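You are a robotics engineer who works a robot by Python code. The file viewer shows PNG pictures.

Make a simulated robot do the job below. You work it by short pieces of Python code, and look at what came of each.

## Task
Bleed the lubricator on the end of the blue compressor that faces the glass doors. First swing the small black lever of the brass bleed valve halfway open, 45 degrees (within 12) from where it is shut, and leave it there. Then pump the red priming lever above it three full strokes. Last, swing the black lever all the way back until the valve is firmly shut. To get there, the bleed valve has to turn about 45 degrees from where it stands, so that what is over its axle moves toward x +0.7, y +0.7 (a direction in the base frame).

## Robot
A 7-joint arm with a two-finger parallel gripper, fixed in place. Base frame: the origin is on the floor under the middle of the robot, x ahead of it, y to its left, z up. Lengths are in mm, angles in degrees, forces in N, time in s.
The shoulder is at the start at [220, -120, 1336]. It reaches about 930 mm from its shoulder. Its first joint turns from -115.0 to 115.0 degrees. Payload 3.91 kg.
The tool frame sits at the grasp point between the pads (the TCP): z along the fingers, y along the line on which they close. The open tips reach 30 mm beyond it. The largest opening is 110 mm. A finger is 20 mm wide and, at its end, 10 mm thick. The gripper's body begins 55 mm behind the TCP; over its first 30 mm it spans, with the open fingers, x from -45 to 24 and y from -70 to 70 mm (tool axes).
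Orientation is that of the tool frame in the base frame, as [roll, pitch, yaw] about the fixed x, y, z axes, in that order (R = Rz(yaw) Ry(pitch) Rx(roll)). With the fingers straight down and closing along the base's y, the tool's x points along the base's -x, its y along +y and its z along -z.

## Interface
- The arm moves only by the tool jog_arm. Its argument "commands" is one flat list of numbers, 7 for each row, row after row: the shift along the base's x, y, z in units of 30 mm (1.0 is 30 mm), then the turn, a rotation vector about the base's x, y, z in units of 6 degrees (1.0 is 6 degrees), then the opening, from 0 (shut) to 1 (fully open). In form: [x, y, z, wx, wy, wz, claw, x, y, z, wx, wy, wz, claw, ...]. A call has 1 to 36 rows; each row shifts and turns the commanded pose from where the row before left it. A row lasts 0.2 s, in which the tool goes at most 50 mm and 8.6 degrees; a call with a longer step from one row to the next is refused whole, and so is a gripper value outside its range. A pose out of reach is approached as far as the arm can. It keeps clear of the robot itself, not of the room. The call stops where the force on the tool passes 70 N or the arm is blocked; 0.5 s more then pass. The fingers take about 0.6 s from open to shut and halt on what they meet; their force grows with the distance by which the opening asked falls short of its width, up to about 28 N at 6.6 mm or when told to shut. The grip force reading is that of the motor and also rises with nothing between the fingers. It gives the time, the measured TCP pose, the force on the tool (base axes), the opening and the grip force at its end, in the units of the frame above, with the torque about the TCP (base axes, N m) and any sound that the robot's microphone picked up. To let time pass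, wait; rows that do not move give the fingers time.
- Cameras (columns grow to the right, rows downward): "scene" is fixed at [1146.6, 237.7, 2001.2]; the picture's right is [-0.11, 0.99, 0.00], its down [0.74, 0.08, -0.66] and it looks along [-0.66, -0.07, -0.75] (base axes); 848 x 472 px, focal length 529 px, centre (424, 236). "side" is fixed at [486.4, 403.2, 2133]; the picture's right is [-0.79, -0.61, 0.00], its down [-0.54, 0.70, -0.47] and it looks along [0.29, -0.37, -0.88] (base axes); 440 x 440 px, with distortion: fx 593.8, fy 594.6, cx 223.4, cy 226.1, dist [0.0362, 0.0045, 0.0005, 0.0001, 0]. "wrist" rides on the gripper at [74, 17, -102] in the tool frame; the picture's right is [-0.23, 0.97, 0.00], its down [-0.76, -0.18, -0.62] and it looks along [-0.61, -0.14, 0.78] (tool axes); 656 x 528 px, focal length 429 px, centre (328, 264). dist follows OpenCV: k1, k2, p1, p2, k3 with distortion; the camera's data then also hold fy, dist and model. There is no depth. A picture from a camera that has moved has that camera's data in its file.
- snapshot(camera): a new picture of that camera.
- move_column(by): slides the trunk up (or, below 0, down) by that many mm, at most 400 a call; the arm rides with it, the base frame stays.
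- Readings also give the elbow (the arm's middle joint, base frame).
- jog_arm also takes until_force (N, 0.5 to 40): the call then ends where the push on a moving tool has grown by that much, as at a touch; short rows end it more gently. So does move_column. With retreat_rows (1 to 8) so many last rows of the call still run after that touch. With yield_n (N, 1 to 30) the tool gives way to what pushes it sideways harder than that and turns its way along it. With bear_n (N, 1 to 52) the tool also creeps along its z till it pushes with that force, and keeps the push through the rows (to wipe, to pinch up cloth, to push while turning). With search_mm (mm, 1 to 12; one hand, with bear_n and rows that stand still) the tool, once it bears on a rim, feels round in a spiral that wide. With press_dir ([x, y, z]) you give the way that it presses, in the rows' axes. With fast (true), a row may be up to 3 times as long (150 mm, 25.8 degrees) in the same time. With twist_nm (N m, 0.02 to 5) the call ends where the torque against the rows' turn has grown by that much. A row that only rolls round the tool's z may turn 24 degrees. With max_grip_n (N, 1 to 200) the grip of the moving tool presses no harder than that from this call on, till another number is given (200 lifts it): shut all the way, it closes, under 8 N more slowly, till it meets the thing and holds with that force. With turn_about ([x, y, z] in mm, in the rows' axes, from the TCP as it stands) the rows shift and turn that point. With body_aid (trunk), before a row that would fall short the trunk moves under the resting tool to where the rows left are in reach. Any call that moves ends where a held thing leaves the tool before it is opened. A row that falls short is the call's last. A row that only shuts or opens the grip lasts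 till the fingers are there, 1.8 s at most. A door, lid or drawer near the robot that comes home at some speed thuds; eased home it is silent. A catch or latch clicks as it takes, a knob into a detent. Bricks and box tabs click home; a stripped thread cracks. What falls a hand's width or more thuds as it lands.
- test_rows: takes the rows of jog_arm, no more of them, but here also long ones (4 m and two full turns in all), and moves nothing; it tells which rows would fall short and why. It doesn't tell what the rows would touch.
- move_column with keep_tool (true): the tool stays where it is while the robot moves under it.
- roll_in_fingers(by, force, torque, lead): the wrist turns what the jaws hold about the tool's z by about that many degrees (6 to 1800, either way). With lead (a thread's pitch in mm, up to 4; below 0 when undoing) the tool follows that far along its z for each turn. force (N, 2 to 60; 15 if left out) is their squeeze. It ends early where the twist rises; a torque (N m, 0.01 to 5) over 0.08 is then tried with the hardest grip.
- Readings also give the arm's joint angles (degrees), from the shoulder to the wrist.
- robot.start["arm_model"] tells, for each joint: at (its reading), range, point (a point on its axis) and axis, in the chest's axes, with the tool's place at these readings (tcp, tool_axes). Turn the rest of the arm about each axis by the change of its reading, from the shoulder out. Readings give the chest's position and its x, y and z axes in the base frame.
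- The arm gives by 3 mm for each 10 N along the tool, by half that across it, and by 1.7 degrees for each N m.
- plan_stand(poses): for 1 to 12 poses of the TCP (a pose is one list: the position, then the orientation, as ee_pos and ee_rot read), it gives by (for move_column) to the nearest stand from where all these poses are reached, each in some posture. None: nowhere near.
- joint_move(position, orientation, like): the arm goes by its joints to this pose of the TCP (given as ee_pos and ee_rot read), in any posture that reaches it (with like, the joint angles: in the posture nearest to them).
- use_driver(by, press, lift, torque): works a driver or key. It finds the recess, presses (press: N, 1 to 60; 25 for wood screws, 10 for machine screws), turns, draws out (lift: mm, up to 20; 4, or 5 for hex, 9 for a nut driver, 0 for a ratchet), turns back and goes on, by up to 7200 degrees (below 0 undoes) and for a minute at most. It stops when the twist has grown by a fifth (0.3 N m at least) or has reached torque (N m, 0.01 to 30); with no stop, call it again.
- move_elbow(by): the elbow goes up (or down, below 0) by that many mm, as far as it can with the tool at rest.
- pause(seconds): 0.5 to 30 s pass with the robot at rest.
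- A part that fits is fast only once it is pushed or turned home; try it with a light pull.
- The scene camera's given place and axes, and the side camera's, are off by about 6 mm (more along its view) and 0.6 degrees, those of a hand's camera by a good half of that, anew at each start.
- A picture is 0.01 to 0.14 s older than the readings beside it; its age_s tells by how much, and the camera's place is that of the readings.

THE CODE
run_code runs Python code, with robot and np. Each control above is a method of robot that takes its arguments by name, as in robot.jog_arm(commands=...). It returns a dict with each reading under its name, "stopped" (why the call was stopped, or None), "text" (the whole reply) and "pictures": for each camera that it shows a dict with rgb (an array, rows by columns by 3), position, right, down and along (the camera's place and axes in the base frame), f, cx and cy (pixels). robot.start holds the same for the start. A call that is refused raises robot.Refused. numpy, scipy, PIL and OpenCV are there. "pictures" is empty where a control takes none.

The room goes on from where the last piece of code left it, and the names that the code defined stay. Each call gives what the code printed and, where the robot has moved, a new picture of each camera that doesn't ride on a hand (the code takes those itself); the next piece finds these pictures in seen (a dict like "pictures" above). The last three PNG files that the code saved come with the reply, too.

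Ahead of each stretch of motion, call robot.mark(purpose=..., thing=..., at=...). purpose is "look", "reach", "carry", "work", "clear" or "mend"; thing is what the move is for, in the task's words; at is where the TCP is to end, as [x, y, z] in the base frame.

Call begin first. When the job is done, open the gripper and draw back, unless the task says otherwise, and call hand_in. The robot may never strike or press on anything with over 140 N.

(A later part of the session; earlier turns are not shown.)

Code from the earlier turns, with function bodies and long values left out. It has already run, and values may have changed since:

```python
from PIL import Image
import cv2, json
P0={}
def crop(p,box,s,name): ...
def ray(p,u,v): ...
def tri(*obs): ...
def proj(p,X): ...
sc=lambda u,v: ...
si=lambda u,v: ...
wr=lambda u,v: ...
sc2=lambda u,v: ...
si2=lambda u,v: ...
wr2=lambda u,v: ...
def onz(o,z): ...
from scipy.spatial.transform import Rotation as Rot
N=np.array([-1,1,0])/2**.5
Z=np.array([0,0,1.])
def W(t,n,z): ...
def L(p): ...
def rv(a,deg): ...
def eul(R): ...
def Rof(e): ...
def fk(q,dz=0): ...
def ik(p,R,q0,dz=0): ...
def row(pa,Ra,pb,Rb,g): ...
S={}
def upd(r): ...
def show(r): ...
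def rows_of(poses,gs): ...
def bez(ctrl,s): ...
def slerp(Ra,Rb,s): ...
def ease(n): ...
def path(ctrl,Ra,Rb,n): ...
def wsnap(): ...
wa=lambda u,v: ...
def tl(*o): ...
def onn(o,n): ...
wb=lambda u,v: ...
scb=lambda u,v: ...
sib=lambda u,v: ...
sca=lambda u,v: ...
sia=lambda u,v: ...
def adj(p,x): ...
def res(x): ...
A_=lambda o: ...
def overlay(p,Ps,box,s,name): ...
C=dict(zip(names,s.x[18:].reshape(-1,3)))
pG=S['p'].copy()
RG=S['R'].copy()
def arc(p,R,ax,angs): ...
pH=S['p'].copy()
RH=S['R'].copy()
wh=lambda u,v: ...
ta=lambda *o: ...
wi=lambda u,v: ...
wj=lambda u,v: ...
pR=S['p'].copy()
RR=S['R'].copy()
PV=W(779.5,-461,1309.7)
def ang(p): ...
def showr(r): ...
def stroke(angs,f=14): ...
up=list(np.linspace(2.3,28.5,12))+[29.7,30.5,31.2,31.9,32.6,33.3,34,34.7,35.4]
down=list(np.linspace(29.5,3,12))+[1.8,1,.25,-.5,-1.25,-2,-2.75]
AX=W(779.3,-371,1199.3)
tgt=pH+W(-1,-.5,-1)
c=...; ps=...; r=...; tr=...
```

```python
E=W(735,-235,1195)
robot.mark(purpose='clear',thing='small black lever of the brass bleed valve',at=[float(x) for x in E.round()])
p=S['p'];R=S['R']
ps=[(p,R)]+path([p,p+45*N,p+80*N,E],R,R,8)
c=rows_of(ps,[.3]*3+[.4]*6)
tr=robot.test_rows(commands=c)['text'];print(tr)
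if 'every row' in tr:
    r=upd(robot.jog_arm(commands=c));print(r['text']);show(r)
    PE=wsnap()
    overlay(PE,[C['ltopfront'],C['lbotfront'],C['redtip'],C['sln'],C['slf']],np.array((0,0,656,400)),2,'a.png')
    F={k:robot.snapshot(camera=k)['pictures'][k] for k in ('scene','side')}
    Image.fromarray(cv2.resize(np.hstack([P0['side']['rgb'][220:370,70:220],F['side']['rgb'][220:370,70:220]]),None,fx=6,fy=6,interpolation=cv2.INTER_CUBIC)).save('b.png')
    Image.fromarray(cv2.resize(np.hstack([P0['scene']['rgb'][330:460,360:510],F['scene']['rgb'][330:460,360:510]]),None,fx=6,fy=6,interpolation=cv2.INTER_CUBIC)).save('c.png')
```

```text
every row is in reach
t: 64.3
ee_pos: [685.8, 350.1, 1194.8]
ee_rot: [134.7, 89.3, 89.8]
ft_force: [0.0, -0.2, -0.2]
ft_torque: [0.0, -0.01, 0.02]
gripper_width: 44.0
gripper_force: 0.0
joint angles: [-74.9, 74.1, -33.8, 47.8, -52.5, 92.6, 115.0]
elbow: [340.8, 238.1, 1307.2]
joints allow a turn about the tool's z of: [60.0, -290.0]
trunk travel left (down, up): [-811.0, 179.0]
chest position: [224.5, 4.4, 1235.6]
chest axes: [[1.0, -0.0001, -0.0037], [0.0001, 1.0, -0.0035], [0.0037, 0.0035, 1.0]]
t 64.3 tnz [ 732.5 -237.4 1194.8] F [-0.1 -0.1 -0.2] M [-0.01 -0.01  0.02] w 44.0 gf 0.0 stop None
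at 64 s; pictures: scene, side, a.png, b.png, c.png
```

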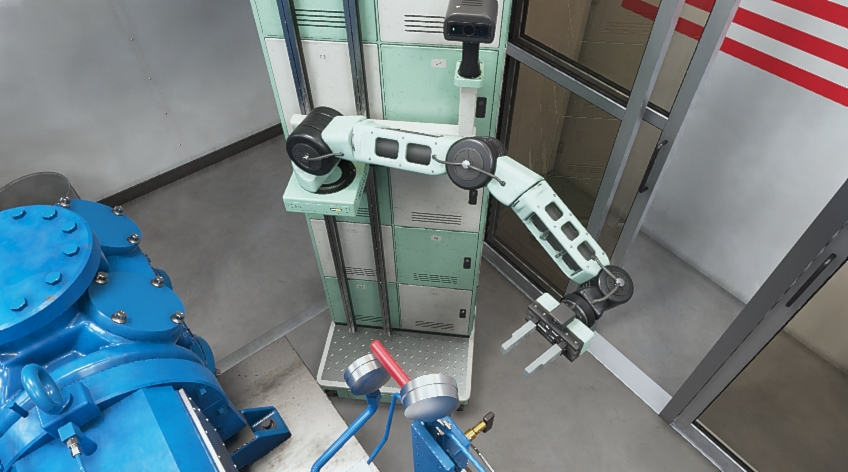

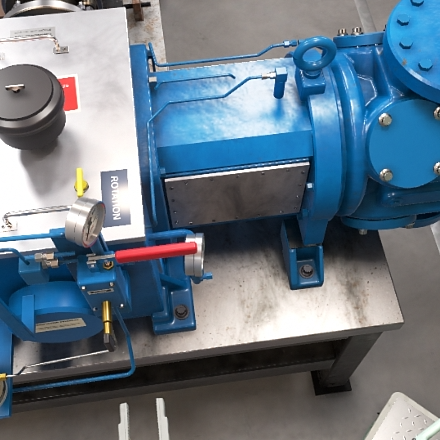

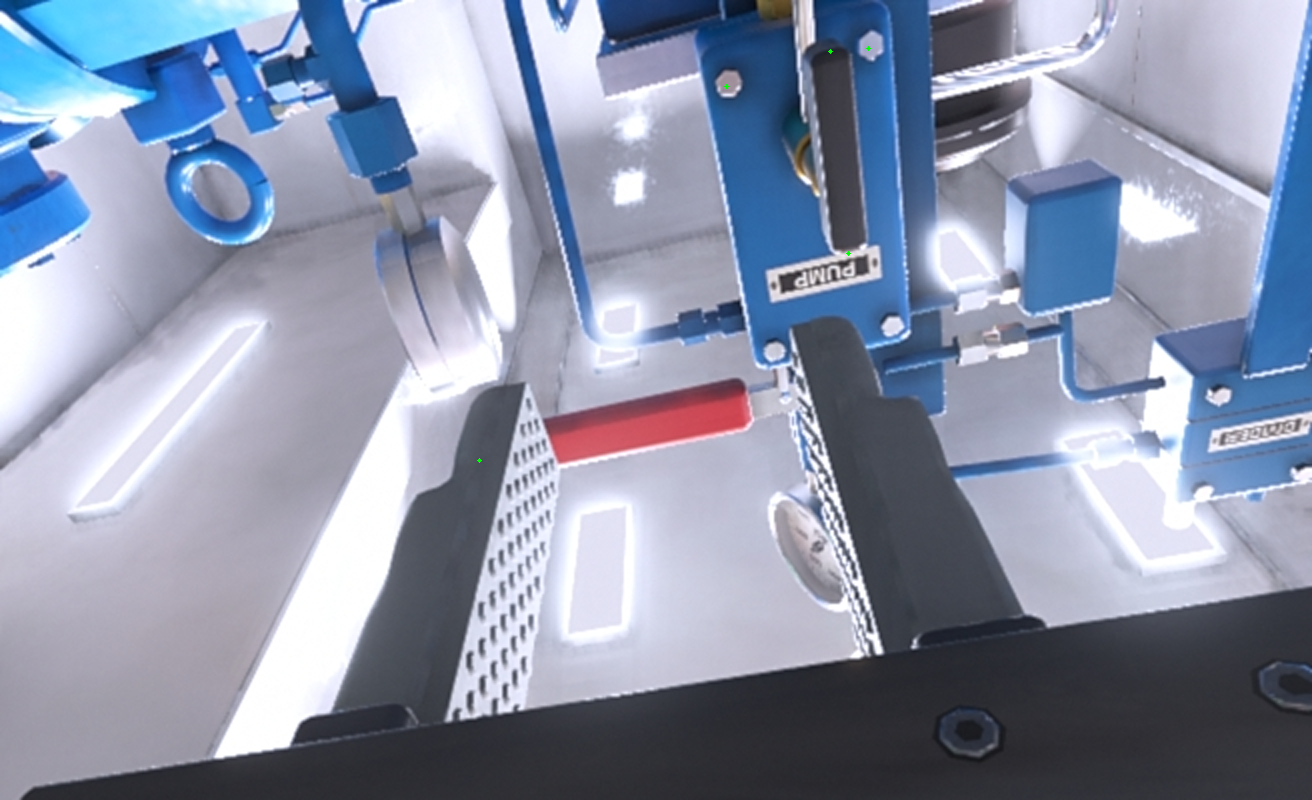

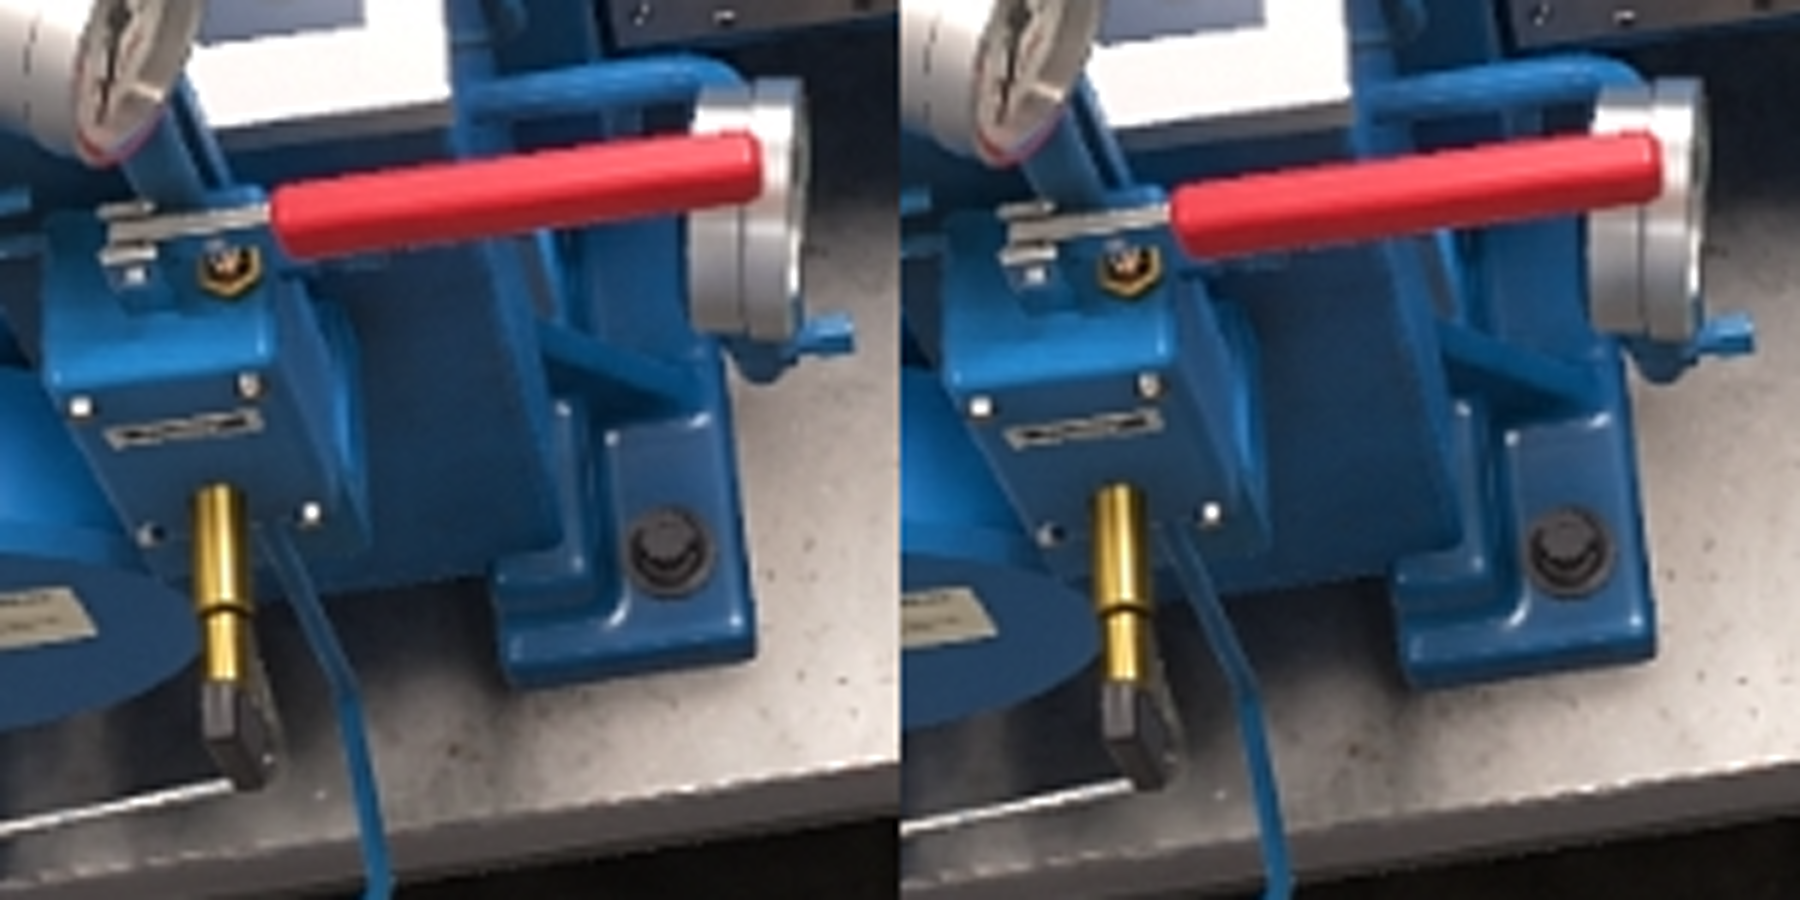

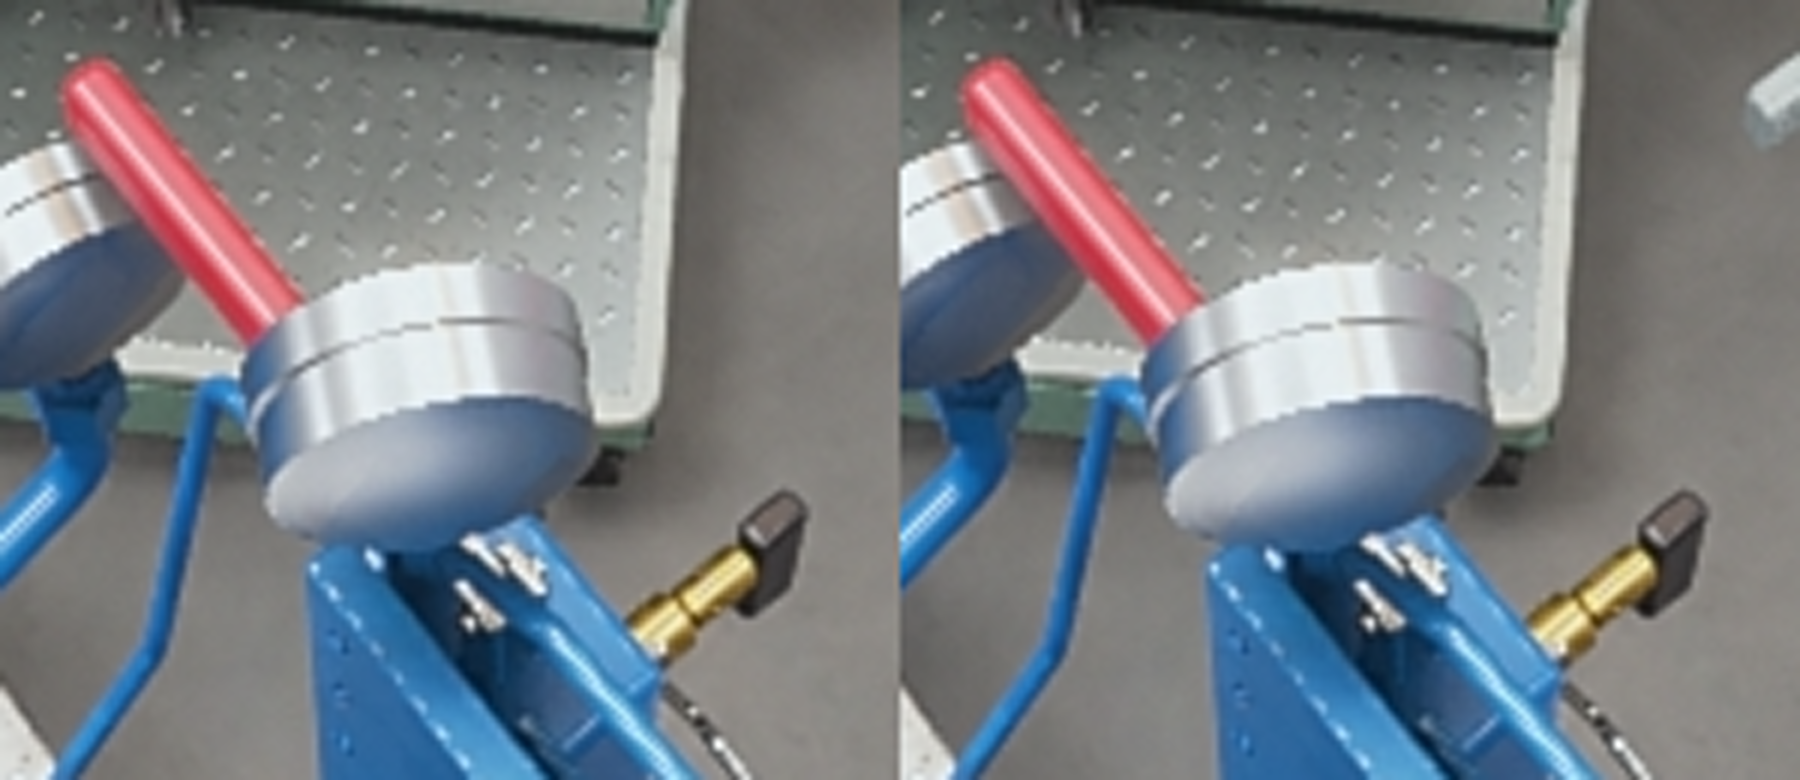

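Request:
hand_in()

```text
Handed in.
```

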